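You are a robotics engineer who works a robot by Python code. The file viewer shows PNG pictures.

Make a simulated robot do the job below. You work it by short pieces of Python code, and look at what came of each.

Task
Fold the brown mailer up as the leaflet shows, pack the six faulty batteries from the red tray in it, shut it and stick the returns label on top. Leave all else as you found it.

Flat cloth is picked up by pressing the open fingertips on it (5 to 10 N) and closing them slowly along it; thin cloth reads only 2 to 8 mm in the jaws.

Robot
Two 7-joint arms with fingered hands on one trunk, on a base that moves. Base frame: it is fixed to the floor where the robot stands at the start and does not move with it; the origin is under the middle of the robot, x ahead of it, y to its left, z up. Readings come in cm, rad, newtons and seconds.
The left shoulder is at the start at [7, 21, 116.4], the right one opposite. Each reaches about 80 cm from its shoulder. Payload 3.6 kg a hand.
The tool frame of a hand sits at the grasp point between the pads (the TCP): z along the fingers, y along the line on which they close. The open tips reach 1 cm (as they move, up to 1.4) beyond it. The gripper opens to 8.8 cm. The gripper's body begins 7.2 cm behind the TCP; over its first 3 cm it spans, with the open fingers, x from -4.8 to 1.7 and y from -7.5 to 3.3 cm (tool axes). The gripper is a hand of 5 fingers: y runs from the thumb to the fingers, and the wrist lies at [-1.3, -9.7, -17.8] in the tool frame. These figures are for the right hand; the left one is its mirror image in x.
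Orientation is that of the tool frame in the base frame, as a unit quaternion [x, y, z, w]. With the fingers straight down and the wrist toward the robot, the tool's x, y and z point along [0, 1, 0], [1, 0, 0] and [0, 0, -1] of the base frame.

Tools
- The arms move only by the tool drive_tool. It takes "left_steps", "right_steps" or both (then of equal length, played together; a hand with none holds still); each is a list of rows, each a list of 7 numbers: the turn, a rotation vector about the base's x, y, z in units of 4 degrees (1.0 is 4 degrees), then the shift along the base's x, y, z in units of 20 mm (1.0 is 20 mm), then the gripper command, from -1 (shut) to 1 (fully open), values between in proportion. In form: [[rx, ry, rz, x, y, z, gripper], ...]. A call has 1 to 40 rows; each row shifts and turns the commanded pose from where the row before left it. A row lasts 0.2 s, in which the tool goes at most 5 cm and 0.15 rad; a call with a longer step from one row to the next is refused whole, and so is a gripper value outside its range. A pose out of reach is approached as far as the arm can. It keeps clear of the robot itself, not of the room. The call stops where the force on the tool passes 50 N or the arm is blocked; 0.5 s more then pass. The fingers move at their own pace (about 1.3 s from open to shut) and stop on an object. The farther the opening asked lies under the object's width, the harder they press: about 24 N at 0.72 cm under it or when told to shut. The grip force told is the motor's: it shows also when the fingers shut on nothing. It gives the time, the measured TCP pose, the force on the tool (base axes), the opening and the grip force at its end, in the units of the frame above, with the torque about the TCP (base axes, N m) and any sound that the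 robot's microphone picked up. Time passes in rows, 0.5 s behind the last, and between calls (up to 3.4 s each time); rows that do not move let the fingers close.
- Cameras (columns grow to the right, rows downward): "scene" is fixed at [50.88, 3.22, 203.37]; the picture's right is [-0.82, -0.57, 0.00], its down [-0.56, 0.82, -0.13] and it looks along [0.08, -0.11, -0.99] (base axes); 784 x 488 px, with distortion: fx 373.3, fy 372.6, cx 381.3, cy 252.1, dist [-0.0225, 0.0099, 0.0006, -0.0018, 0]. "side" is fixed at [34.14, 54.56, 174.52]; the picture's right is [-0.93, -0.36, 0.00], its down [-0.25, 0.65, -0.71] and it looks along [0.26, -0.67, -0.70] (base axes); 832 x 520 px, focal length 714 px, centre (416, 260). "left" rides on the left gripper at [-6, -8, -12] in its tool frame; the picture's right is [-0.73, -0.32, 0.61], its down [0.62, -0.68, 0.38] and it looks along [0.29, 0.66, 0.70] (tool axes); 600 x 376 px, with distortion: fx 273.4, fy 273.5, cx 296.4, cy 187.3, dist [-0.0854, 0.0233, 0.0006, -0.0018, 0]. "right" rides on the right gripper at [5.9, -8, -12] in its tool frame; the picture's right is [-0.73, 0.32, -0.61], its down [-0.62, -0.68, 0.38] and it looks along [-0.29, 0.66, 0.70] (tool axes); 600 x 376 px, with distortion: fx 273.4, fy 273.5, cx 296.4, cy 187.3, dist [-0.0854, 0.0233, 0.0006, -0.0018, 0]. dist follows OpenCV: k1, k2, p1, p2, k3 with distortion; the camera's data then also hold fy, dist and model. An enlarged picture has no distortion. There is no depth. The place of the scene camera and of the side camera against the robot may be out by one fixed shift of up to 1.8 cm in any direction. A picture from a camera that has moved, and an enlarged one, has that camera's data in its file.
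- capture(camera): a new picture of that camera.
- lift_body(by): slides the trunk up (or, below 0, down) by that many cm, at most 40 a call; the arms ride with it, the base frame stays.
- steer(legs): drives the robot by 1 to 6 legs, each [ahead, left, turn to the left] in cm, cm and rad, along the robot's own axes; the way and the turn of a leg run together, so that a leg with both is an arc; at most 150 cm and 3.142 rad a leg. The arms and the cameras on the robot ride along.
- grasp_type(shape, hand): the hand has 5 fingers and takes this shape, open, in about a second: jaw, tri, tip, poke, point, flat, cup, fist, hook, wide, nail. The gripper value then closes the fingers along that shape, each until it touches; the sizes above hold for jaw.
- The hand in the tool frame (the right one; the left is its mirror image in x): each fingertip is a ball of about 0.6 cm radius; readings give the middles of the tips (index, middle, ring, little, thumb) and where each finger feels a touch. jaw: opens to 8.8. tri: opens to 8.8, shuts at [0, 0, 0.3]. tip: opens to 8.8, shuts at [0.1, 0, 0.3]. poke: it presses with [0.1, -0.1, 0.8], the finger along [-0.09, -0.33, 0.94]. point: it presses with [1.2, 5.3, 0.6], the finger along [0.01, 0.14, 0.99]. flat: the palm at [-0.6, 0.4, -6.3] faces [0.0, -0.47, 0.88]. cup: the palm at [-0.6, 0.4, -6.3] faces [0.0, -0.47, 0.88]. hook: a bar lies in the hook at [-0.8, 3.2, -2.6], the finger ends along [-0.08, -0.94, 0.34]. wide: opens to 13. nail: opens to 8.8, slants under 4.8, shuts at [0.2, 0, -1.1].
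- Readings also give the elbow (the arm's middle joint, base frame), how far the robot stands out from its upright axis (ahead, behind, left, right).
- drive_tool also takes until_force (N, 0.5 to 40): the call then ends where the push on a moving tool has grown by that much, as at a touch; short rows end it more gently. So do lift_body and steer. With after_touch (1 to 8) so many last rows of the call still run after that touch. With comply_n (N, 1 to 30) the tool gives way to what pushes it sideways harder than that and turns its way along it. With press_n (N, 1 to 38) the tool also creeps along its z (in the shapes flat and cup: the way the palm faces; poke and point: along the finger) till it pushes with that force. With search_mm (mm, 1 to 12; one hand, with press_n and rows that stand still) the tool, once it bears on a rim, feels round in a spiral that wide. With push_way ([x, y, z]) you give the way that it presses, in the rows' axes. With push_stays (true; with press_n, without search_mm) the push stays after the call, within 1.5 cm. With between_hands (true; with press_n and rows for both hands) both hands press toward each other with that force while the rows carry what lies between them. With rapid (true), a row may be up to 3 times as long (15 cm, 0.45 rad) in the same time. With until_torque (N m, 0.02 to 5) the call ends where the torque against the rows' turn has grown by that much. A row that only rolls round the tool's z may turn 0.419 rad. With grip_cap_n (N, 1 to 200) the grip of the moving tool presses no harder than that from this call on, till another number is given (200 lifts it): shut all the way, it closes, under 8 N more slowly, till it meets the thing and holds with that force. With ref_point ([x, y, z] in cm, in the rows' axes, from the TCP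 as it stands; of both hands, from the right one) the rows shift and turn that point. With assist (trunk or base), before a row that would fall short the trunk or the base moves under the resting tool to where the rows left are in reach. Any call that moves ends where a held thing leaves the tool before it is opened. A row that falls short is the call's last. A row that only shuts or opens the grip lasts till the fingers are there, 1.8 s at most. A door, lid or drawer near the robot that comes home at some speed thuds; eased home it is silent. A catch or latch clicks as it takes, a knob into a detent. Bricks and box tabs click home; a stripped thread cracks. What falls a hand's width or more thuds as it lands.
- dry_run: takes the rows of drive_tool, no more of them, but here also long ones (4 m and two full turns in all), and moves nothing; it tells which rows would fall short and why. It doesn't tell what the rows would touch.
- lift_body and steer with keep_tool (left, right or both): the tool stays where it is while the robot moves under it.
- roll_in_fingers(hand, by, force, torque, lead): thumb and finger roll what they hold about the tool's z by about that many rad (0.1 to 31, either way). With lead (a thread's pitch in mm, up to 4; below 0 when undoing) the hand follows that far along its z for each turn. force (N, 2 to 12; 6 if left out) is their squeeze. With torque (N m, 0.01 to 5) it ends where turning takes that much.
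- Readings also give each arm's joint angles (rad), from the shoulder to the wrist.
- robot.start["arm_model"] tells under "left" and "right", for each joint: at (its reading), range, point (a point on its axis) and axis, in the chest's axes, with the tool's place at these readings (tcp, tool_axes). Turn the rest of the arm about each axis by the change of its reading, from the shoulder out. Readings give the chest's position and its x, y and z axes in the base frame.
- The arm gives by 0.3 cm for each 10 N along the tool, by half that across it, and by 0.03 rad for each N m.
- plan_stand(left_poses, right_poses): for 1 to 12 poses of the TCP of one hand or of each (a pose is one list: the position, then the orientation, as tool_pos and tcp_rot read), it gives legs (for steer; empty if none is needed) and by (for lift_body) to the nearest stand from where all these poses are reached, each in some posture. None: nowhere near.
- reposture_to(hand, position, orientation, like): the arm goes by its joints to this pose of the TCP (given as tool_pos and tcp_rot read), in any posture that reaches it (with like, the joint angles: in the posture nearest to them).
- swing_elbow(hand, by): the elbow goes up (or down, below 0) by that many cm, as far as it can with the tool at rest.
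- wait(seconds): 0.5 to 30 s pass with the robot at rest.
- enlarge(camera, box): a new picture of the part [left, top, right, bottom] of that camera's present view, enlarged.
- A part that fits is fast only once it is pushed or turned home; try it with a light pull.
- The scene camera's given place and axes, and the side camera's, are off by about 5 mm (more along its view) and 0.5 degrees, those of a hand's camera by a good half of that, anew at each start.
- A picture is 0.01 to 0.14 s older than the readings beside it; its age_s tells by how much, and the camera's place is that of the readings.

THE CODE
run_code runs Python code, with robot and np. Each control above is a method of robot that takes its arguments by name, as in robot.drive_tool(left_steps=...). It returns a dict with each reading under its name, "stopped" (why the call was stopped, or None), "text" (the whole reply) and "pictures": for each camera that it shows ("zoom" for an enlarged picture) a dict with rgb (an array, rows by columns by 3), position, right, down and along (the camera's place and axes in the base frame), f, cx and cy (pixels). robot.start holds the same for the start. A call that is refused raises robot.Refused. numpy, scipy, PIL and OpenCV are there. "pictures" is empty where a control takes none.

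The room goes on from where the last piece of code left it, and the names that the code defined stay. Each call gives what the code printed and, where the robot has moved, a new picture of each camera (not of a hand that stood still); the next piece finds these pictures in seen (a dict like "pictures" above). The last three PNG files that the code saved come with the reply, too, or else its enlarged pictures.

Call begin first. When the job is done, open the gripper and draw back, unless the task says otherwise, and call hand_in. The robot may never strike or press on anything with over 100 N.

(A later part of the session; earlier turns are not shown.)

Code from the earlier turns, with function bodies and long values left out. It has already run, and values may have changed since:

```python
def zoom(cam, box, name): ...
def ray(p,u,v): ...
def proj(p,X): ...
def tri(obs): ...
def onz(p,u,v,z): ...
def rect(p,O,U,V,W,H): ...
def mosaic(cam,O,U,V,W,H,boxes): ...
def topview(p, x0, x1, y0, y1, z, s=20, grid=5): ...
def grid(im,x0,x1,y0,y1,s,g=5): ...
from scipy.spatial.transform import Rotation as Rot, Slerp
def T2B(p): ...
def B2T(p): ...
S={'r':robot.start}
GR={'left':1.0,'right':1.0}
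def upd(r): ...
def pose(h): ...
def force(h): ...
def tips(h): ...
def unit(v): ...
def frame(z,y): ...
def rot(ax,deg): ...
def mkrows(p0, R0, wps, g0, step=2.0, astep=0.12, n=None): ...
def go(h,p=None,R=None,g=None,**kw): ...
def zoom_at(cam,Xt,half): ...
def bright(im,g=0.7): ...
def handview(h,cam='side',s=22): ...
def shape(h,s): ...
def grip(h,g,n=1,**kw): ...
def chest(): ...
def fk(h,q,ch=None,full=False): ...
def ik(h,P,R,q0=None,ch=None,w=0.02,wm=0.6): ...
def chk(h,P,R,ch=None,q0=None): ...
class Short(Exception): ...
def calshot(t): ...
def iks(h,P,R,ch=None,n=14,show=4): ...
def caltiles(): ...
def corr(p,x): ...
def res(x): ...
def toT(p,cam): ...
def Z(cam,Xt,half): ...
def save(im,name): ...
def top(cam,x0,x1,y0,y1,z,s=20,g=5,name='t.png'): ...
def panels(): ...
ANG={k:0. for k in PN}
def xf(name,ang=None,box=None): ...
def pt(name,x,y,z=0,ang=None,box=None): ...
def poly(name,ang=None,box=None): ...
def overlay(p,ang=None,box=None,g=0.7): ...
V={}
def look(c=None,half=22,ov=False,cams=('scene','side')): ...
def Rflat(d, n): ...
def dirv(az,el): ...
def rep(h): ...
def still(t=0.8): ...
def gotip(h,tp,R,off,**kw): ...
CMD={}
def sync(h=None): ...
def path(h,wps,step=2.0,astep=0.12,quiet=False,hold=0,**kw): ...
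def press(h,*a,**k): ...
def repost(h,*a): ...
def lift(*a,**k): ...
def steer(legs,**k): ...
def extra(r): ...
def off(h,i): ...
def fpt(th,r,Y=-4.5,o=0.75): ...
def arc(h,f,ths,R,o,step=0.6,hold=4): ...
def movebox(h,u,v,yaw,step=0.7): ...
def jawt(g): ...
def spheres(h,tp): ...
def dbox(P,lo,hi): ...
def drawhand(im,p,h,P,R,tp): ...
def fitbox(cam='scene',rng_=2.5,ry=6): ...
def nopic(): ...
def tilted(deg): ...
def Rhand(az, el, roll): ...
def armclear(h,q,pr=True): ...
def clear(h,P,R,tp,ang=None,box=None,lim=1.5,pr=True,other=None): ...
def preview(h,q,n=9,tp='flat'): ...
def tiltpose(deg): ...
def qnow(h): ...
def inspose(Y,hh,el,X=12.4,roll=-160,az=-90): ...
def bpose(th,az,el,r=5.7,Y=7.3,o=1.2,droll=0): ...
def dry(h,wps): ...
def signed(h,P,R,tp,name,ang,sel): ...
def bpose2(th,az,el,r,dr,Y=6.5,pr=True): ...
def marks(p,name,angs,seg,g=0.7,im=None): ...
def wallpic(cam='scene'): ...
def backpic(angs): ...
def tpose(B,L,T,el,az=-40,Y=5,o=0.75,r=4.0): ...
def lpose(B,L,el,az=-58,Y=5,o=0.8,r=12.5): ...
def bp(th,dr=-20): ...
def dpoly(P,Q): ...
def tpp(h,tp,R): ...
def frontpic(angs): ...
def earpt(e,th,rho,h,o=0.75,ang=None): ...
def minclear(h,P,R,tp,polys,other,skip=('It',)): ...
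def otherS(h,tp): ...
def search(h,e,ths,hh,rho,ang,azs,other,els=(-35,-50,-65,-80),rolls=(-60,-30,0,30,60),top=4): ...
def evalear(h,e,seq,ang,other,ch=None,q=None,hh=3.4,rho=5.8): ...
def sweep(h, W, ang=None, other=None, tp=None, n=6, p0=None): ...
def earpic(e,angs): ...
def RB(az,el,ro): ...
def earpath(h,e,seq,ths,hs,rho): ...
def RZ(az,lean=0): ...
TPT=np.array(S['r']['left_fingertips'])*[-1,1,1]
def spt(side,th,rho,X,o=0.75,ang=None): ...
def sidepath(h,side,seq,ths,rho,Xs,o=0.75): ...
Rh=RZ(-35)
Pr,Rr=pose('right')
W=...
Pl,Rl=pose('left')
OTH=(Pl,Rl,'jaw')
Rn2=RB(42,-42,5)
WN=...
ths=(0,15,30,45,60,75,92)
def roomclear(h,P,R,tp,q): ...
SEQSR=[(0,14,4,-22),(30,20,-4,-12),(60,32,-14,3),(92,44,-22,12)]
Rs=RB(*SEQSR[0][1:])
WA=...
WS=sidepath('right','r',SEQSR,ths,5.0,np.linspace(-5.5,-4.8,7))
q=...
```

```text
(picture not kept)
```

```python
SEQSR=[(0,9,2,-22),(30,17,-5,-12),(60,32,-14,3),(92,44,-22,12)]
Rs=RB(*SEQSR[0][1:])
WA=[tpp('right',pt('base',-2,-18,8),RB(34,-36,5)),tpp('right',pt('base',-7,-18,4.5),RB(20,-22,-5)),tpp('right',pt('base',-9.8,-17.3,2),RB(9,-6,-18)),tpp('right',pt('base',-9.6,-17.0,-2.5),Rs),tpp('right',pt('base',-5.6,-16.9,-2.5),Rs)]
path('right',WN[:1],step=1.8)
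path('right',WN[1:2],step=0.6,until_force=3)
path('right',WN[2:],step=0.8)
for w in WA[:3]:
    path('right',[w],step=1.5); roomclear('right',*pose('right'),TPT,qnow('right'))
ANG.update(B=88,L=-3)
look(half=21,ov=True)
```

```text
R [ 55.94 -42.98 102.95] F [-0.8  0.8 -0.1]   gap 8.04 q [ 1.1  1.2 -1.4  1.7  1.6 -0.7 -0.3] elb [ 19. -54. 126.]
R [ 61.46 -44.13 102.75] F [-0.9 -0.3  0.8]   touch I gap 8.04 q [ 1.2  1.  -1.3  1.5  1.7 -0.8 -0.4] elb [ 24. -52. 125.]
R [ 55.66 -44.1  101.86] F [ 0.  -0.9  0.4]   gap 8.04 q [ 1.1  1.2 -1.4  1.7  1.7 -0.7 -0.4] elb [ 19. -54. 126.]
R [ 49.76 -43.25  95.4 ] F [-0.5  0.2 -0.4]   gap 8.04 q [ 0.9  1.4 -1.5  1.9  1.5 -0.3 -0.2] elb [ 14. -54. 126.]
    room {}
R [ 44.78 -41.58  90.8 ] F [-0.9  0.4  0.4]   gap 8.04 q [-0.4  1.2 -0.4  2.  -0.3 -0.2  1.2] elb [  5. -49. 119.]
    room {}
R [ 42.43 -40.26  87.4 ] F [ 0.8  0.1 -0.2]   gap 8.04 q [-0.6  0.4  0.1  1.9 -0.8  0.1  0.9] elb [ -2. -30. 107.]
    room {}
at 755 s; pictures: scene, right, left, side, scene_z.png, side_z.png
```

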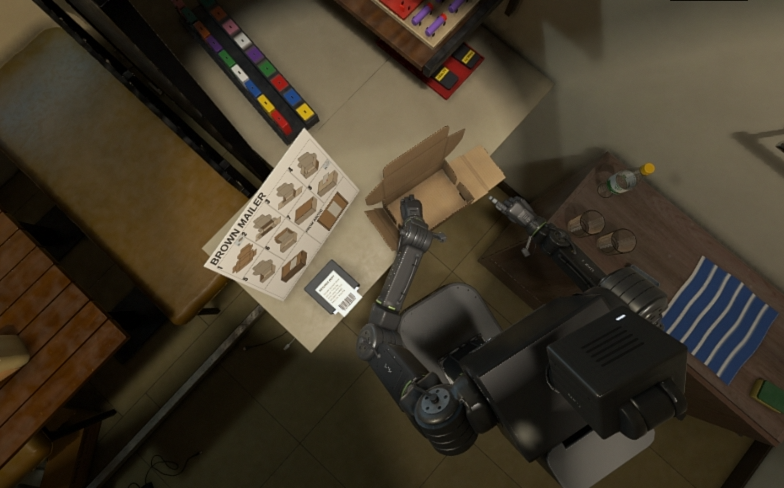

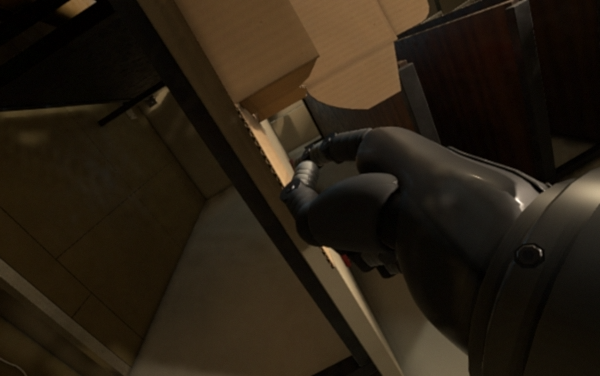

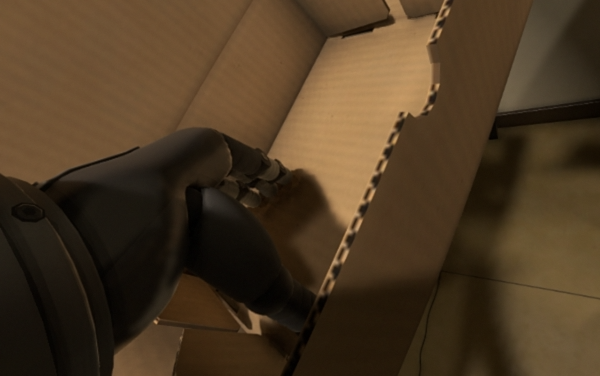

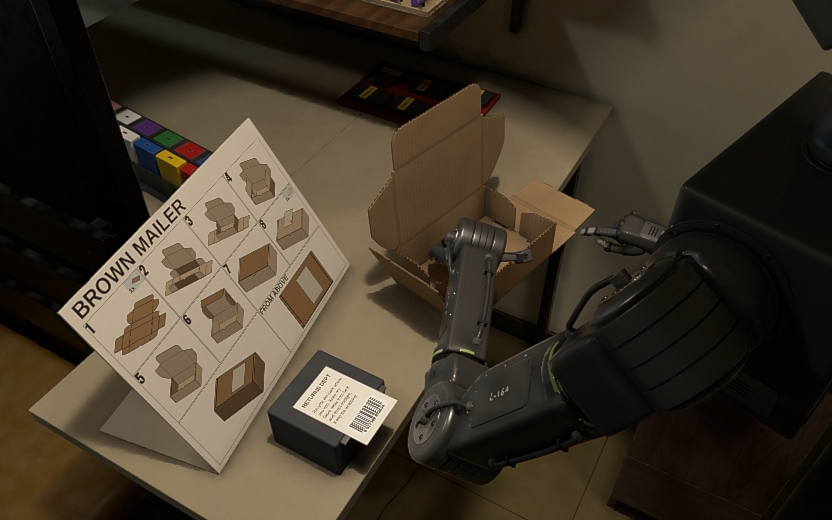

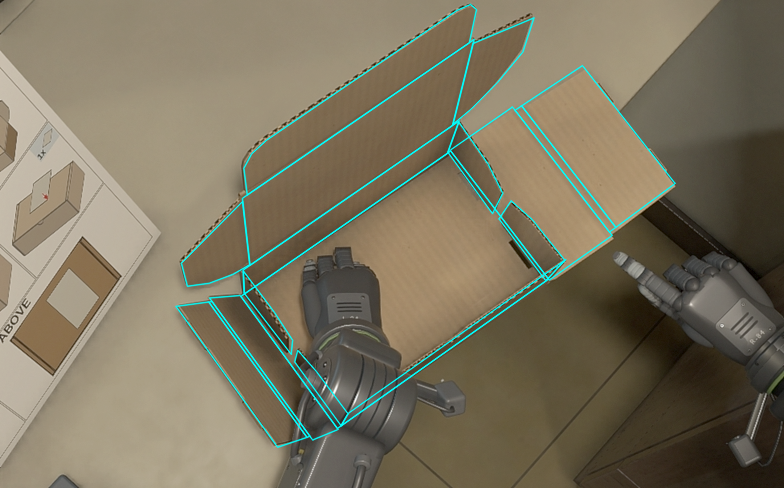

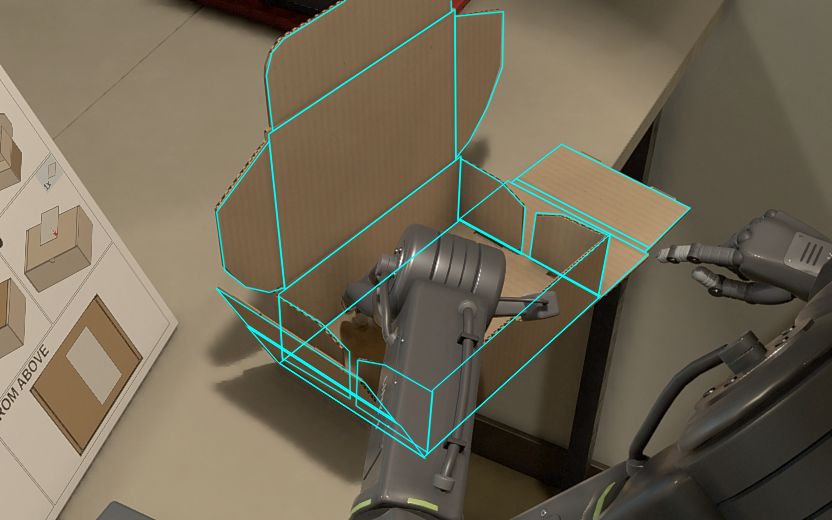

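```python
ok=True
for w in WA[3:]:
    r=path('right',[w],step=0.8,until_force=3); roomclear('right',*pose('right'),TPT,qnow('right'))
    if r['stopped']: ok=False; break
if ok:
    ths=(-6,10,22,35,48,60,72,82,90,93)
    WS=sidepath('right','r',SEQSR,ths,5.0,np.linspace(-5.5,-4.7,10))
    for w in WS:
        r=path('right',[w],step=0.7,until_force=5)
        if r['stopped']: break
    ANG['Sr']=90
look(pt('base',0,-10,7),half=15,ov=True)
```

```text
R [ 43.09 -39.97  82.69] F [-0.9  0.1  0.1]   gap 8.04 q [-0.5  0.   0.3  1.6 -0.9  0.6  0.5] elb [  4. -22. 103.]
    room {'g1': 8.9, 'cab': 5.2}
R [ 47.07 -40.83  82.69] F [ 0.4  0.2 -0.2]   gap 8.04 q [-0.4  0.1  0.2  1.5 -0.8  0.5  0.5] elb [  6. -25. 102.]
    room {'cab': 5.1}
R [ 47.06 -40.84  83.78] F [-1.6 -0.5 -1.8]   touch I gap 8.04 q [-0.4  0.1  0.2  1.6 -0.8  0.4  0.6] elb [  6. -25. 102.]
R [ 47.27 -41.08  85.06] F [-1.2  1.4 -1.6]   touch I gap 0.0 q [-0.4  0.3  0.1  1.6 -0.8  0.4  0.7] elb [  4. -28. 103.]
R [ 47.41 -40.84  86.35] F [-0.2 -1.2 -2.2]   touch I gap 0.0 q [-0.4  0.4  0.   1.7 -0.8  0.3  0.9] elb [  3. -33. 105.]
R [ 47.37 -40.58  87.29] F [-1.1 -1.  -0.9]   touch I gap 8.04 q [-0.4  0.6 -0.1  1.8 -0.7  0.2  1.1] elb [  3. -39. 108.]
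R [ 47.66 -40.16  88.52] F [-0.3 -0.8 -1.3]   touch I gap 0.02 q [-0.4  0.8 -0.2  1.8 -0.7  0.2  1.2] elb [  4. -44. 111.]
R [ 47.96 -39.55  89.41] F [-1.2 -1.2 -1.7]   touch I gap 0.02 q [-0.2  1.  -0.4  1.8 -0.6  0.2  1.4] elb [  7. -48. 114.]
R [ 48.28 -38.85  90.12] F [-0.4 -1.1 -1.6]   touch I gap 8.06 q [-0.1  1.1 -0.6  1.8 -0.6  0.2  1.5] elb [  9. -50. 116.]
R [ 48.45 -38.41  90.6 ] F [-0.9 -1.6 -1.2]   touch I gap 0.0 q [ 0.1  1.2 -0.8  1.8 -0.6  0.2  1.6] elb [ 11. -51. 118.]
R [ 48.63 -37.91  90.86] F [ 0.7 -2.  -1.5]   touch I gap 8.08 q [ 0.2  1.2 -0.9  1.8 -0.7  0.3  1.8] elb [ 12. -51. 119.]
R [ 48.82 -37.52  91.11] F [-2.1 -2.7  0. ]   touch I gap 8.08 q [ 0.3  1.2 -1.   1.8 -0.7  0.3  1.8] elb [ 12. -52. 119.]
at 773 s; pictures: scene, right, side, scene_z.png, side_z.png
```

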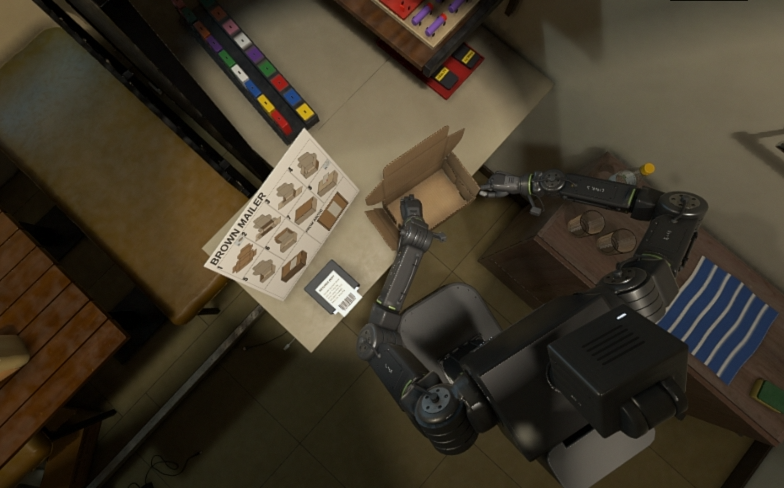

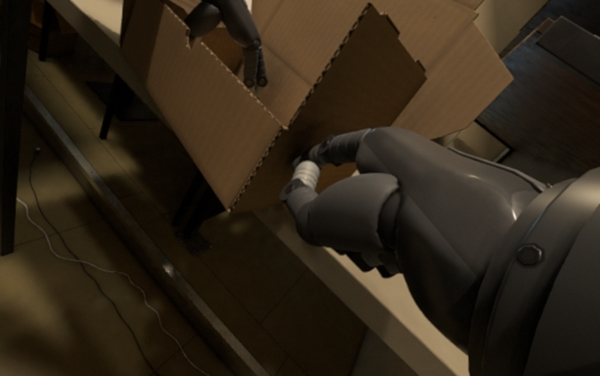

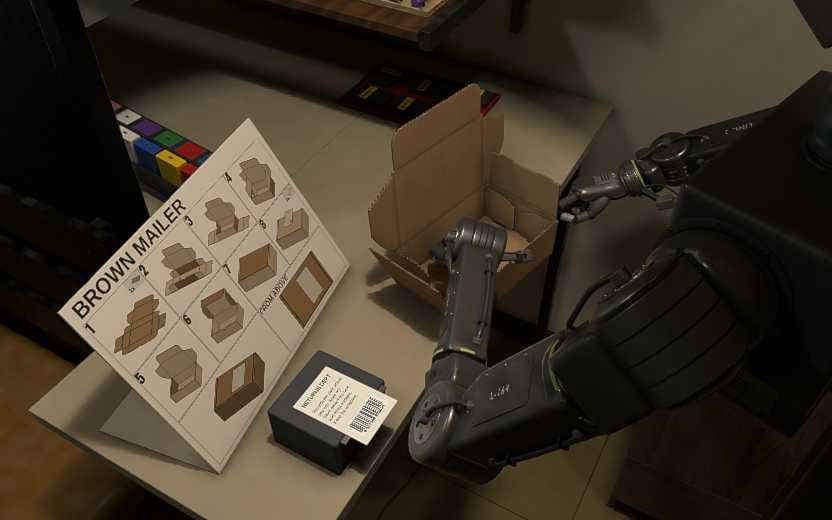

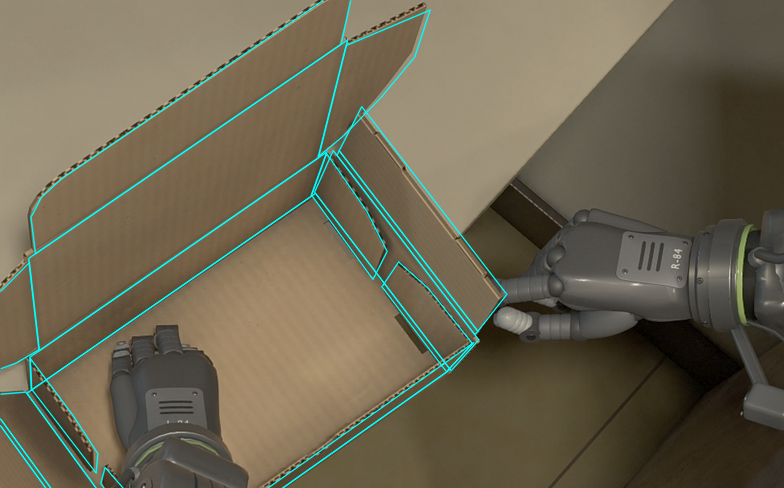

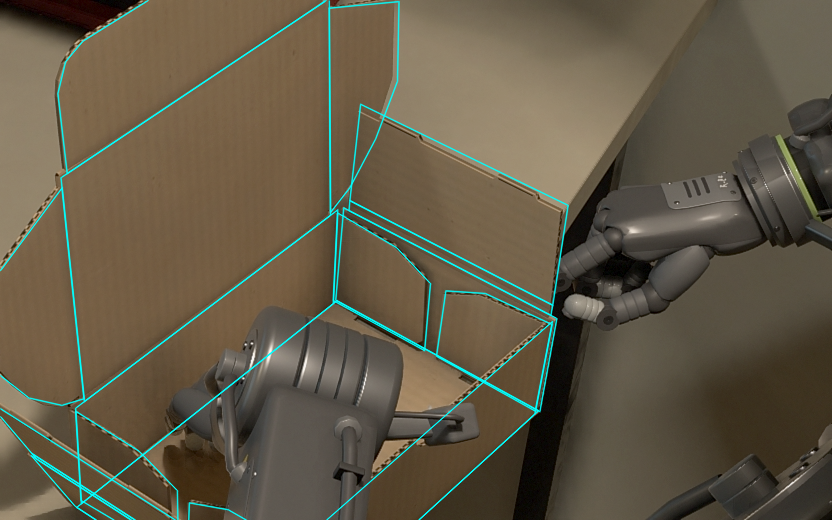

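```python
WS=sidepath('right','r',SEQSR,(80,66,54,46),5.0,-4.7)
path('right',WS,step=0.7)
path('right',[tpp('right',pt('base',-8,-23,4),RB(40,-18,5)),tpp('right',pt('base',-7,-25,9),RB(55,-32,5))],step=1.2)
shape('right','jaw')
ANG['Sr']=65
def sz(side,s,z,X): return pt('base',X,(11.88-s)*(1 if side=='l' else -1),z)
def jawpose(side,F,T,X,daz=0):
    # F,T: (s,z) of the middle fingertip and the thumb tip
    F=np.array(F,float); T=np.array(T,float); d=np.linalg.norm(F-T)
    gs=np.linspace(-1,1,201); ds=[np.linalg.norm((np.array(jawt(g))[1]-np.array(jawt(g))[4])[1:]) for g in gs]
    g=float(np.interp(d,ds,gs)); tp=np.array(jawt(g)); e=tp[1]-tp[4]
    lam=np.degrees(np.arctan2(F[1]-T[1],F[0]-T[0])+np.arctan2(e[2],e[1]))
    R=RZ((90-daz)*(-1 if side=='l' else 1),lam)
    P=sz(side,*F,X)-R@np.array([0,tp[1][1],tp[1][2]])
    return (P,R,g)
def rollstate(S_,phi,r):
    P_=min(phi,95); I_=phi-P_
    a=np.radians(90-S_); u=lambda t: np.array([np.sin(t),np.cos(t)])
    H=7.22*u(-a)+0.75*u(np.radians(P_)-a); t=np.radians(phi)-a
    return H+r*u(t)+0.72*np.array([-np.cos(t),np.sin(t)]),P_,I_
def rollplan(side,X=-1.0):
    out=[]
    for S_,phi,r,lam,d,zt,daz in [(55,0,5.4,28,6.8,None,14),(72,0,5.3,26,6.8,None,11),(90,0,5.2,25,6.8,None,8),(90,20,5.0,25,6.8,None,5),(90,40,4.9,25,6.8,None,3),(90,60,4.8,25,6.8,None,0),(90,78,4.7,25,6.8,None,0),
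        (90,95,4.7,None,None,4.9,0),(90,110,4.7,None,None,4.4,0),(90,125,4.7,None,None,3.9,0),(90,140,4.7,None,None,3.4,0),(90,155,4.7,None,None,2.9,0),(90,168,4.7,None,None,2.6,0),(90,180,4.7,None,None,2.5,0)]:
        F,P_,I_=rollstate(S_,phi,r)
        T=F-d*np.array([np.cos(np.radians(lam)),np.sin(np.radians(lam))]) if zt is None else np.array([-0.8,zt])
        a=dict(ANG); a.update({'S'+side:S_,'P'+side:P_,'I'+side:I_})
        out.append((jawpose(side,F,T,X,daz),a,(S_,phi,F.round(1),T.round(1))))
    return out
RP=rollplan('r'); q=qnow('right')
for w,a,inf in RP:
    print(inf,'g %.2f'%w[2]); q=chk('right',w[0],w[1],q0=q); clear('right',w[0],w[1],jawt(w[2]),a,other=OTH,lim=0.9)
look(pt('base',0,-12,7),half=15,ov=True,cams=('scene',))
```

```text
R [ 48.15 -40.34  88.39] F [0.6 0.4 1.2]   gap 0.02 q [-0.4  0.8 -0.2  1.8 -0.6  0.2  1.2] elb [  5. -44. 111.]
R [ 44.74 -50.47  96.08] F [-0.5  0.5  0.5]   gap 0.02 q [ 0.2  1.3 -0.6  1.6 -0.9  0.8  1.8] elb [ 11. -53. 123.]
(55, 0, array([-8.3, 10.5]), array([-14.3,   7.3])) g 0.27
right err 0.00 minmarg 0.22 j6 q [ 1.21  1.02 -1.86  1.05 -0.12  1.19  1.06] elb [ 24. -52. 124.] wr [ 47. -62. 108.]
    Ir:-0.6/I
(72, 0, array([-4.8, 12.4]), array([-10.9,   9.4])) g 0.27
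right err 0.00 minmarg 0.31 j6 q [ 1.3   1.04 -1.88  1.21 -0.2   1.1   1.15] elb [ 24. -52. 126.] wr [ 49. -58. 111.]
    Ir:-0.3/I
(90, 0, array([-0.7, 13.2]), array([-6.9, 10.3])) g 0.27
right err 0.00 minmarg 0.39 j6 q [ 1.35  1.01 -1.9   1.31 -0.24  1.03  1.21] elb [ 25. -52. 126.] wr [ 51. -54. 112.]
    Ir:-0.1/It
(90, 20, array([ 1.3, 12.9]), array([-4.9, 10. ])) g 0.27
right err 0.00 minmarg 0.38 j6 q [ 1.35  0.96 -1.9   1.3  -0.25  1.03  1.21] elb [ 27. -52. 126.] wr [ 52. -53. 111.]
    Ir:-0.0/It
(90, 40, array([ 3.1, 12. ]), array([-3.1,  9.1])) g 0.27
right err 0.00 minmarg 0.39 j6 q [ 1.33  0.91 -1.9   1.29 -0.25  1.03  1.19] elb [ 28. -51. 125.] wr [ 53. -51. 110.]
    Ir:0.0/It
(90, 60, array([ 4.4, 10.6]), array([-1.7,  7.7])) g 0.27
right err 0.00 minmarg 0.35 j6 q [ 1.3   0.84 -1.9   1.22 -0.26  1.06  1.16] elb [ 29. -50. 124.] wr [ 54. -50. 109.]
    Ir:-0.0/Mt
(90, 78, array([5.2, 9.1]), array([-1. ,  6.2])) g 0.27
right err 0.00 minmarg 0.36 j6 q [ 1.27  0.81 -1.9   1.19 -0.25  1.05  1.14] elb [ 30. -49. 124.] wr [ 55. -49. 108.]
    Fer:0.6/Tt Sr:0.2/Tt Pr:0.6/Tt Ir:-0.0/Mt
(90, 95, array([5.5, 7.5]), array([-0.8,  4.9])) g 0.27
right err 0.00 minmarg 0.41 j6 q [ 1.27  0.79 -1.92  1.19 -0.28  1.01  1.15] elb [ 31. -49. 123.] wr [ 55. -48. 107.]
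    Fer:0.4/Tt Sr:-0.0/Tt Ir:-0.0/Mt
(90, 110, array([5.4, 6.2]), array([-0.8,  4.4])) g 0.19
right err 0.00 minmarg 0.49 j6 q [ 1.32  0.78 -1.98  1.24 -0.35  0.92  1.22] elb [ 31. -49. 124.] wr [ 55. -47. 108.]
    Fer:0.4/Tt Sr:-0.0/Tt Ir:-0.0/Mt
(90, 125, array([5., 5.]), array([-0.8,  3.9])) g 0.07
right err 0.00 minmarg 0.52 j3 q [ 1.36  0.76 -2.04  1.27 -0.42  0.86  1.28] elb [ 32. -49. 125.] wr [ 55. -46. 108.]
    Fer:0.4/Tt Sr:-0.0/Tt Ir:-0.0/Mt
(90, 140, array([4.3, 4. ]), array([-0.8,  3.4])) g -0.11
right err 0.00 minmarg 0.47 j3 q [ 1.4   0.74 -2.1   1.29 -0.47  0.81  1.34] elb [ 32. -49. 126.] wr [ 55. -45. 108.]
    Fer:0.4/Tt Sr:-0.0/Tt Ir:-0.0/Mt
(90, 155, array([3.4, 3.2]), array([-0.8,  2.9])) g -0.33
right err 0.00 minmarg 0.43 j3 q [ 1.42  0.73 -2.13  1.29 -0.5   0.78  1.37] elb [ 33. -48. 126.] wr [ 56. -45. 108.]
    Fer:0.4/Tt Sr:-0.0/Tt Ir:-0.0/Mt
(90, 168, array([2.4, 2.7]), array([-0.8,  2.6])) g -0.55
right err 0.00 minmarg 0.40 j3 q [ 1.43  0.72 -2.16  1.3  -0.53  0.76  1.4 ] elb [ 33. -48. 126.] wr [ 56. -45. 108.]
    Fer:0.4/Tt Sr:-0.0/Tt Ir:-0.0/It
(90, 180, array([1.5, 2.5]), array([-0.8,  2.5])) g -0.78
right err 0.00 minmarg 0.35 j3 q [ 1.47  0.7  -2.21  1.32 -0.57  0.73  1.46] elb [ 33. -48. 127.] wr [ 56. -44. 109.]
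    Fer:0.3/It Ber:0.1/Rt Sr:-0.0/Tt Ir:-0.0/It
at 782 s; pictures: scene, right, side, scene_z.png
```

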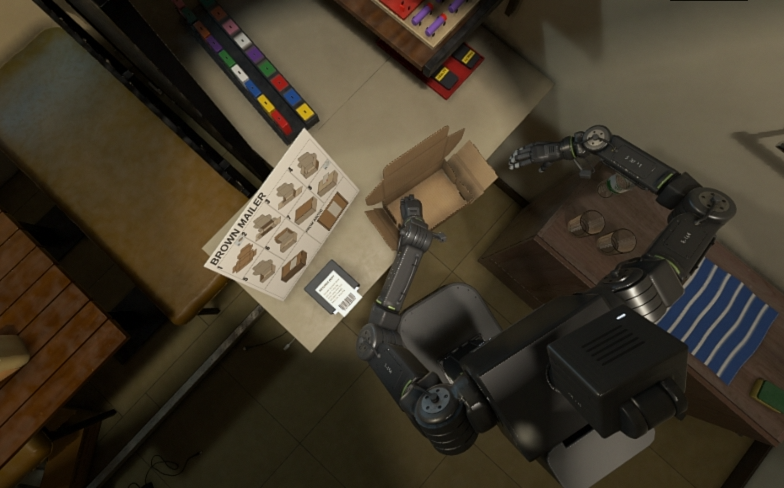

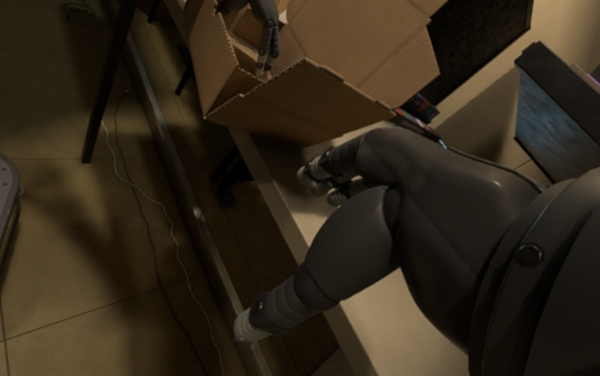

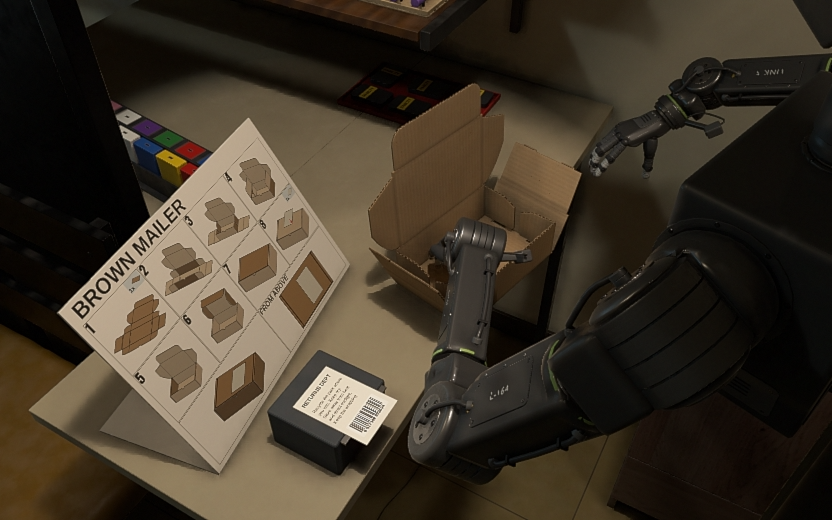

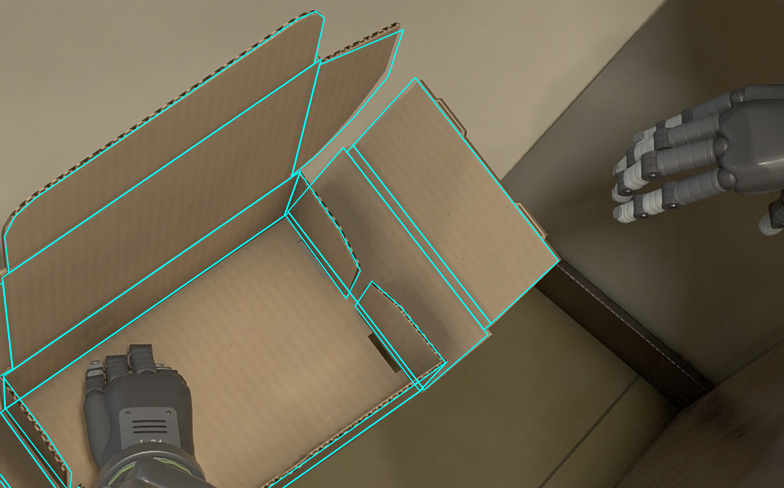

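```python
def dense(h,wps,step=0.5,astep=0.05):
    if h not in CMD: sync(h)
    P0,R0=CMD[h]; g0=GR[h]; out=[]
    for P,R,g in wps:
        g=g0 if g is None else g
        k=max(1,int(np.ceil(max(np.linalg.norm(P-P0)/step,np.linalg.norm(Rot.from_matrix(R@R0.T).as_rotvec())/astep,abs(g-g0)/0.12))))
        sl=Slerp([0,1],Rot.from_matrix([R0,R]))
        for s in np.linspace(0,1,k+1)[1:]: out.append((P0+(P-P0)*s,sl(s).as_matrix(),g0+(g-g0)*s))
        P0,R0,g0=P,R,g
    return out
F,_,_=rollstate(46,0,5.4); T=F-6.8*np.array([np.cos(np.radians(28)),np.sin(np.radians(28))])
w0=jawpose('r',F,T,-1.5,16)
sweep('right',[w0],other=OTH,tp=jawt(0.27))
grip('right',0.27,n=1)
path('right',[w0],step=1.2,until_force=4)
for w,a,inf in RP[:5]:
    r=path('right',[w],step=0.7,until_force=6)
    if r['stopped']: break
    ANG.update(a)
print(inf, S['r']['right_fingertips'])
look(pt('base',0,-10,8),half=13,ov=True)
```

```text
seg 0 
R [ 52.35 -47.07  95.88] F [ 0.4 -0.5 -1. ]   gap 5.51 q [ 0.6  0.9 -0.6  1.  -0.9  1.4  1.4] elb [ 21. -49. 115.]
R [ 53.27 -45.68  97.36] F [-0.3  0.1 -1.1]   gap 5.51 q [ 0.6  1.  -0.8  1.1 -0.8  1.3  1.4] elb [ 21. -50. 117.]
R [ 54.16 -42.32  99.32] F [ 0.7  0.2 -0.5]   gap 5.5 q [ 0.7  1.  -0.8  1.2 -0.8  1.3  1.5] elb [ 21. -51. 118.]
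R [ 55.17 -38.32 100.18] F [ 0.1  0.3 -0.1]   touch M gap 5.48 q [ 0.7  1.  -0.9  1.3 -0.9  1.2  1.6] elb [ 22. -50. 118.]
R [ 55.83 -36.65  99.86] F [-0.  -1.9  1.3]   touch I gap 5.43 q [ 0.7  0.9 -0.9  1.3 -0.9  1.2  1.6] elb [ 23. -50. 117.]
R [ 56.33 -34.87  98.95] F [-0.1 -3.   1.7]   touch I gap 5.52 q [ 0.7  0.9 -0.9  1.3 -0.9  1.2  1.6] elb [ 24. -49. 117.]
(90, 40, array([ 3.1, 12. ]), array([-3.1,  9.1])) [[0.48, 3.38, 0.42], [-0.95, 3.44, 0.35], [-2.33, 3.48, 0.07], [-3.56, 3.26, -0.99], [-0.07, -3.57, 0.17]]
at 799 s; pictures: scene, right, side, scene_z.png, side_z.png
```

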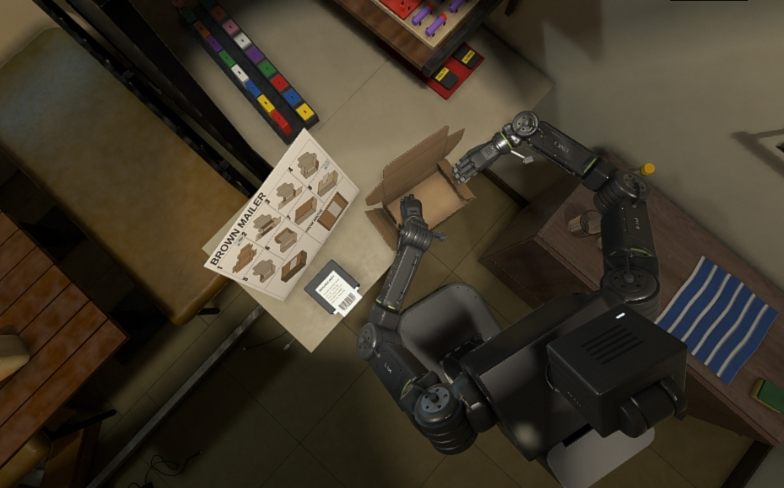

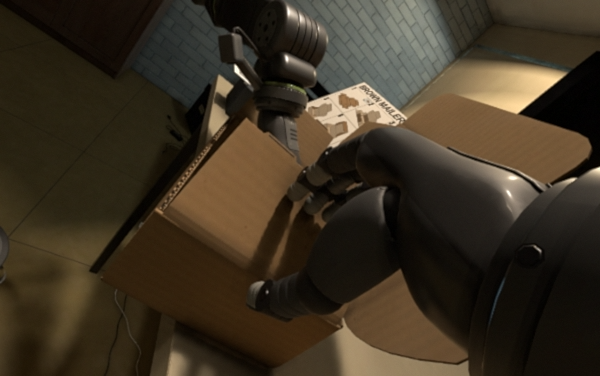

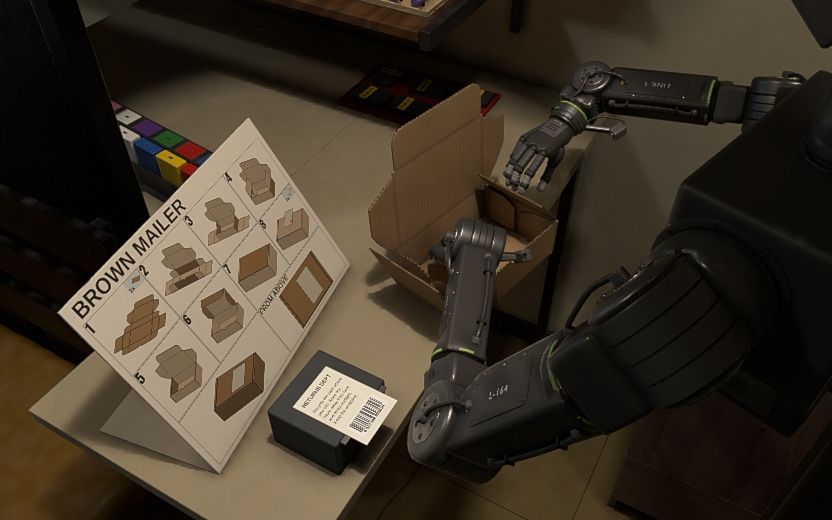

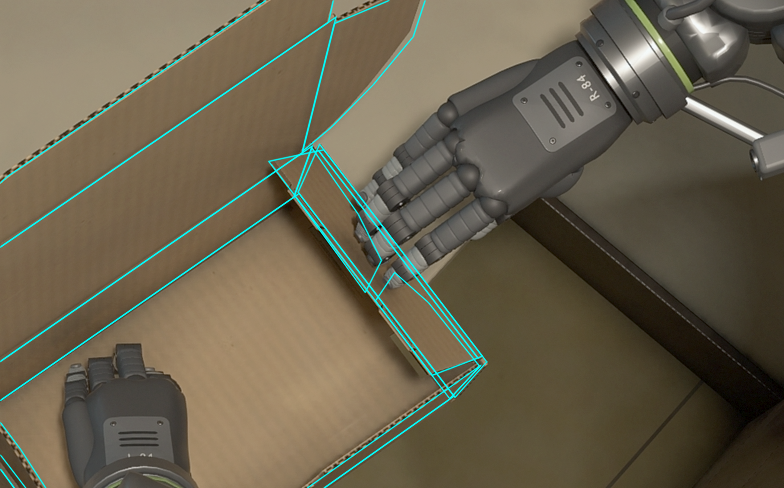

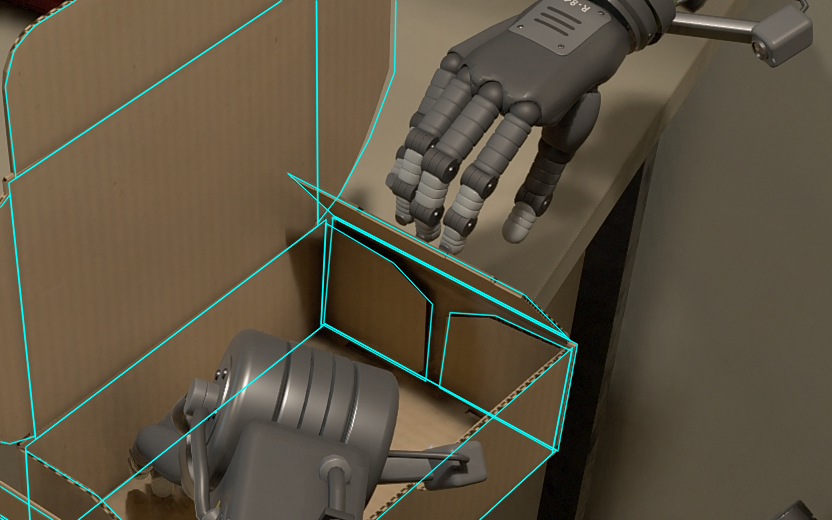

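```python
for w,a,inf in RP[5:8]:
    r=path('right',[w],step=0.6,until_force=6)
    if r['stopped']: break
    ANG.update(a)
print(inf, S['r']['right_fingertips'])
look(pt('base',0,-9,7),half=11,ov=True); save(bright(V['scene']['rgb']),'raw.png')
```

```text
R [ 56.81 -33.71  97.64] F [-1.7 -2.2  1.9]   touch IM gap 5.52 q [ 0.8  0.8 -0.9  1.2 -0.9  1.3  1.5] elb [ 26. -48. 116.]
R [ 57.01 -32.95  96.2 ] F [ 0.5 -1.4  2.2]   touch M gap 5.43 q [ 0.7  0.8 -0.9  1.2 -0.9  1.3  1.5] elb [ 26. -47. 115.]
R [ 56.99 -32.55  94.8 ] F [-0.9 -0.3  1.6]   touch M gap 5.38 q [ 0.7  0.8 -1.   1.2 -1.   1.2  1.5] elb [ 26. -47. 115.]
(90, 95, array([5.5, 7.5]), array([-0.8,  4.9])) [[0.52, 3.29, 0.23], [-0.88, 3.39, 0.4], [-2.33, 3.48, 0.07], [-3.45, 3.57, -1.02], [-0.07, -3.57, 0.17]]
at 806 s; pictures: scene, right, side, scene_z.png, side_z.png, raw.png
```

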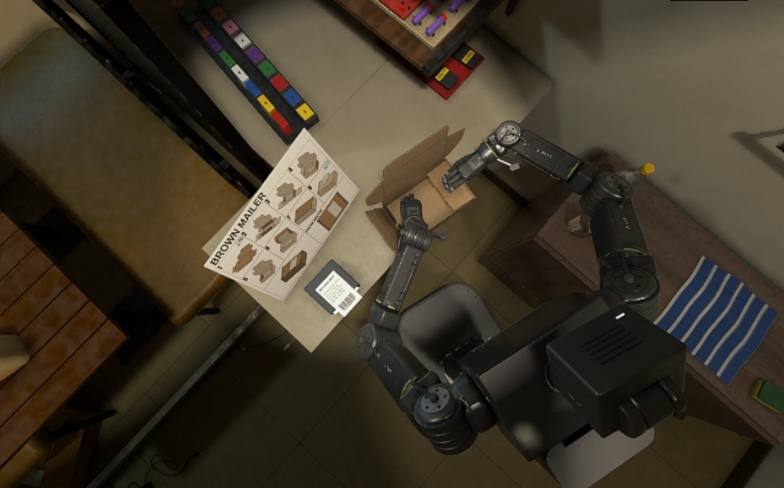

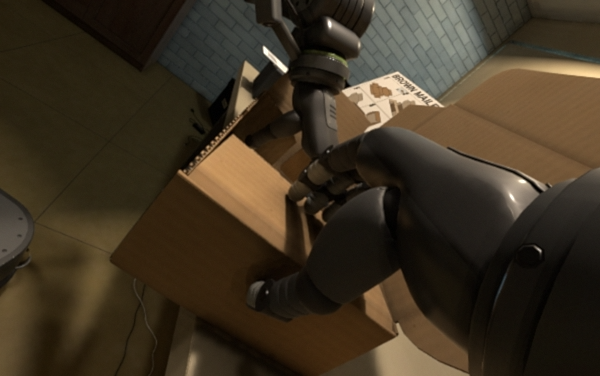

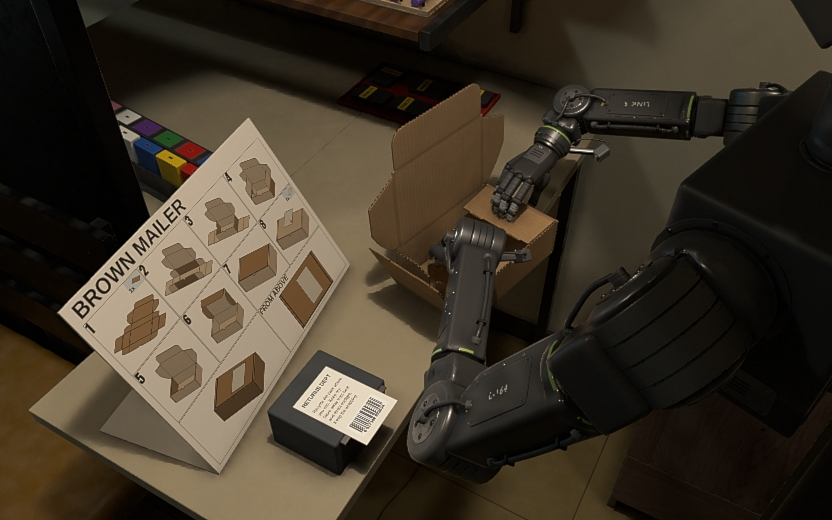

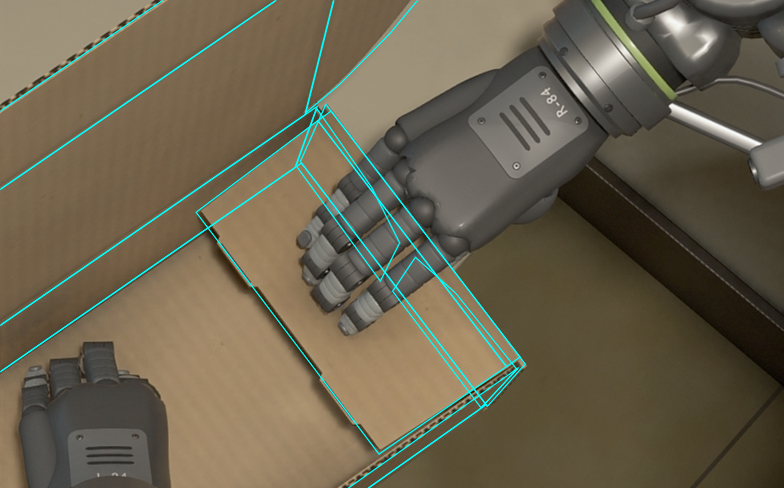

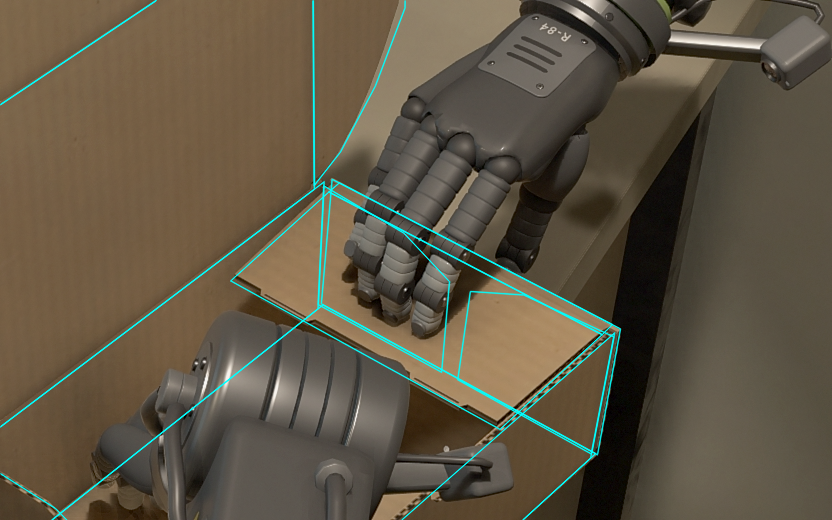

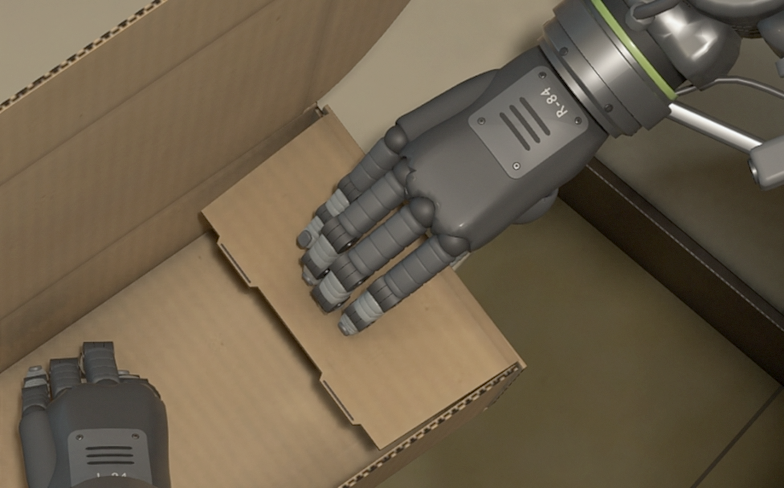

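```python
for w,a,inf in RP[8:11]:
    r=path('right',dense('right',[w],0.4),step=5,until_force=7,grip_cap_n=12)
    print(S['r']['right_fingertips'],S['r']['right_grip_force'])
    if r['stopped']: break
    ANG.update(a)
print(inf)
look(pt('base',0,-9,5),half=11,ov=True); save(bright(V['side']['rgb']),'raw.png')
```

```text
R [ 57.11 -32.65  93.82] F [-0.1  0.2  1.9]   touch M gap 5.17 q [ 0.8  0.8 -1.   1.3 -1.1  1.2  1.6] elb [ 27. -47. 115.]
[[0.51, 3.22, 0.26], [-0.95, 3.22, 0.31], [-2.3, 3.32, 0.13], [-3.5, 3.24, -0.92], [-0.08, -3.31, 0.23]] 0.0
R [ 56.96 -32.98  93.02] F [-0.1 -0.7  1.4]   touch IMRT gap 4.28 q [ 0.8  0.8 -1.1  1.3 -1.2  1.2  1.6] elb [ 27. -47. 116.]
[[0.5, 2.75, 0.32], [-0.94, 2.81, 0.3], [-2.33, 2.53, 0.11], [-3.47, 2.46, -1.06], [-0.06, -2.73, 0.28]] 1.7
R [ 56.88 -33.14  92.21] F [1.1 0.2 2. ]   touch IMT gap 3.69 q [ 0.8  0.8 -1.1  1.3 -1.2  1.1  1.7] elb [ 27. -48. 116.]
[[0.46, 2.49, 0.41], [-0.95, 2.67, 0.29], [-2.29, 2.49, -0.01], [-3.6, 2.31, -0.98], [-0.04, -2.32, 0.26]] 3.6
(90, 140, array([4.3, 4. ]), array([-0.8,  3.4]))
at 812 s; pictures: scene, right, side, scene_z.png, side_z.png, raw.png
```

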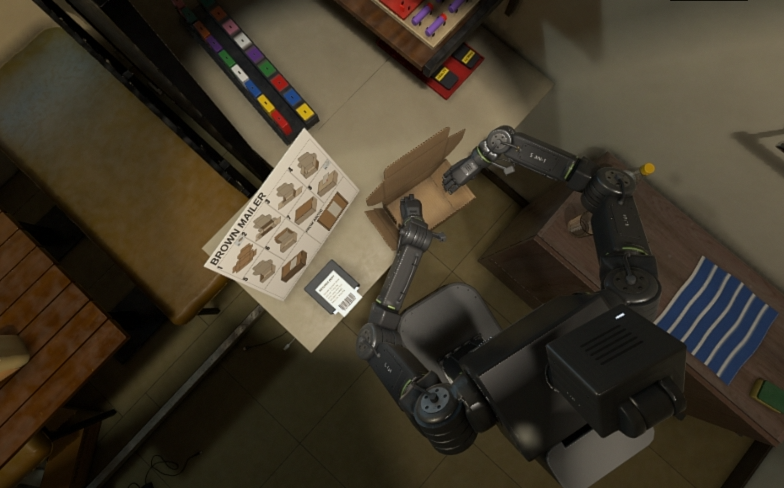

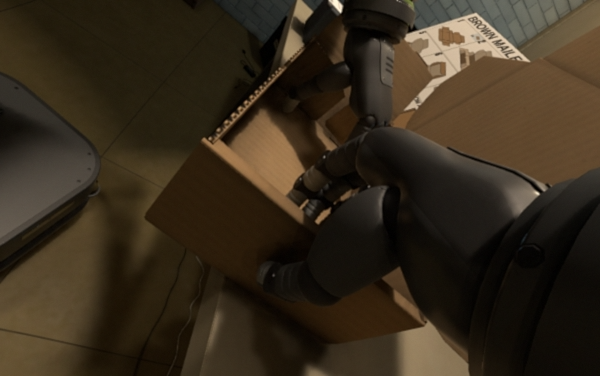

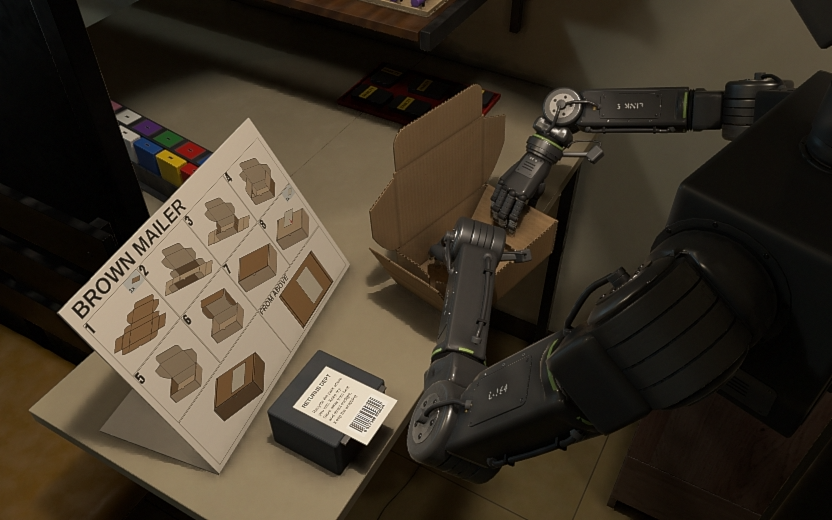

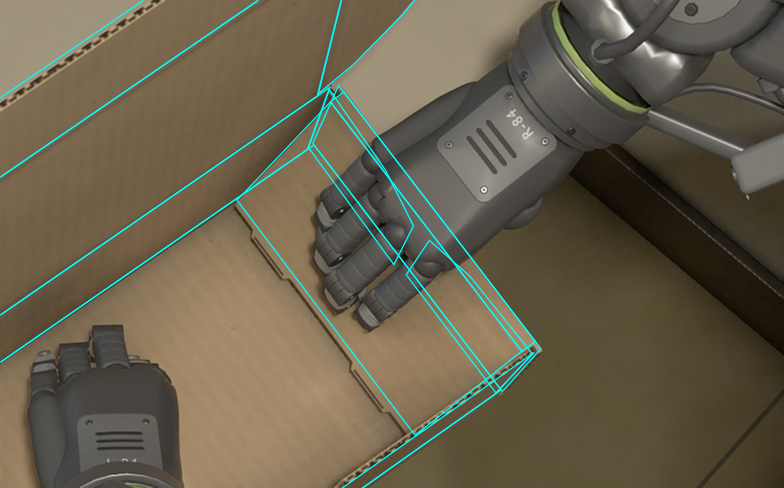

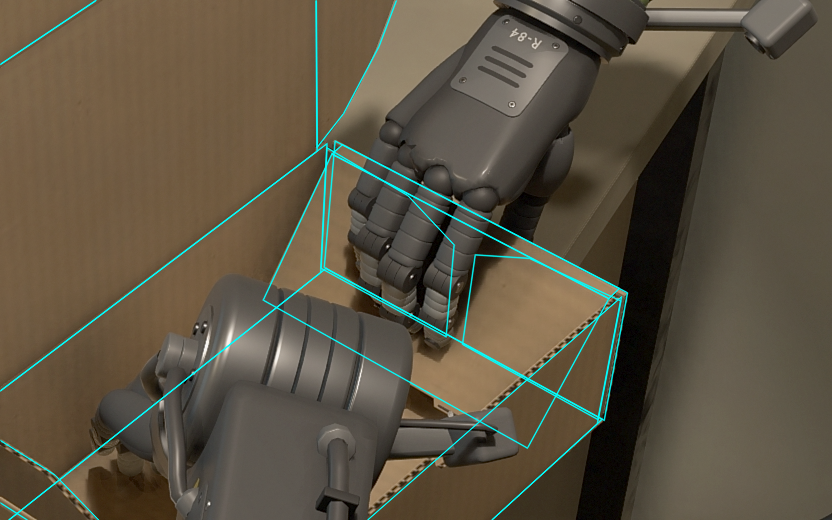

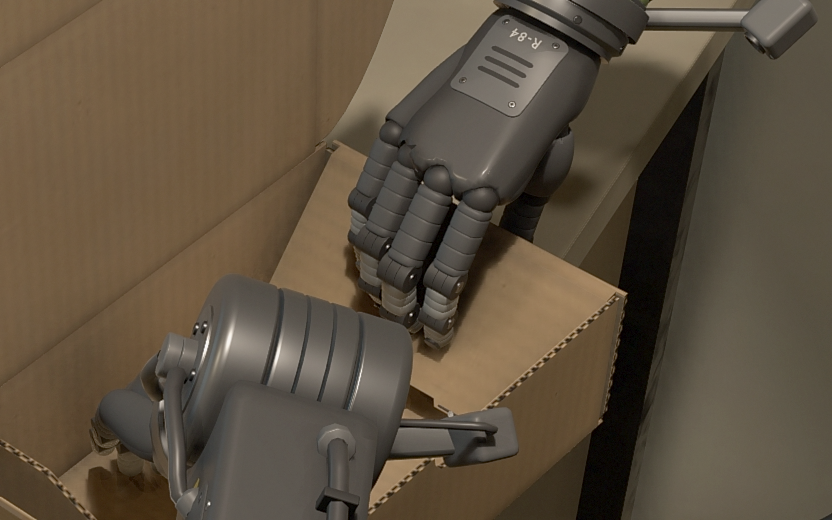

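```python
for w,a,inf in RP[11:]:
    r=path('right',dense('right',[w],0.3),step=5,until_force=8,grip_cap_n=12)
    print(S['r']['right_fingertips'],S['r']['right_grip_force'])
    if r['stopped']: break
    ANG.update(a)
print(inf)
look(pt('base',0,-10,4),half=10,ov=True); save(bright(V['scene']['rgb']),'raw.png')
```

```text
R [ 56.64 -33.67  91.62] F [ 1.  -3.3  2.1]   touch IMRT gap 3.02 q [ 0.8  0.8 -1.1  1.3 -1.3  1.1  1.7] elb [ 27. -48. 116.]
[[0.53, 2.02, 0.35], [-0.84, 2.15, 0.13], [-2.28, 1.88, -0.02], [-3.59, 1.88, -1.01], [-0.04, -1.72, 0.1]] 7.3
STOPPED: stopped in row 3 (right hand): the force on the tool changed by as much as was asked; the commanded pose now l
R [ 56.68 -33.84  91.62] F [-2.  -0.2  5. ]   touch IMRT gap 2.48 q [ 0.8  0.8 -1.1  1.3 -1.3  1.1  1.7] elb [ 28. -48. 116.]
[[0.5, 1.62, 0.31], [-0.9, 1.83, 0.2], [-2.28, 1.73, 0.03], [-3.59, 1.74, -1.04], [0.0, -1.4, 0.16]] 12.1
(90, 168, array([2.4, 2.7]), array([-0.8,  2.6]))
at 817 s; pictures: scene, right, side, scene_z.png, side_z.png, raw.png
```

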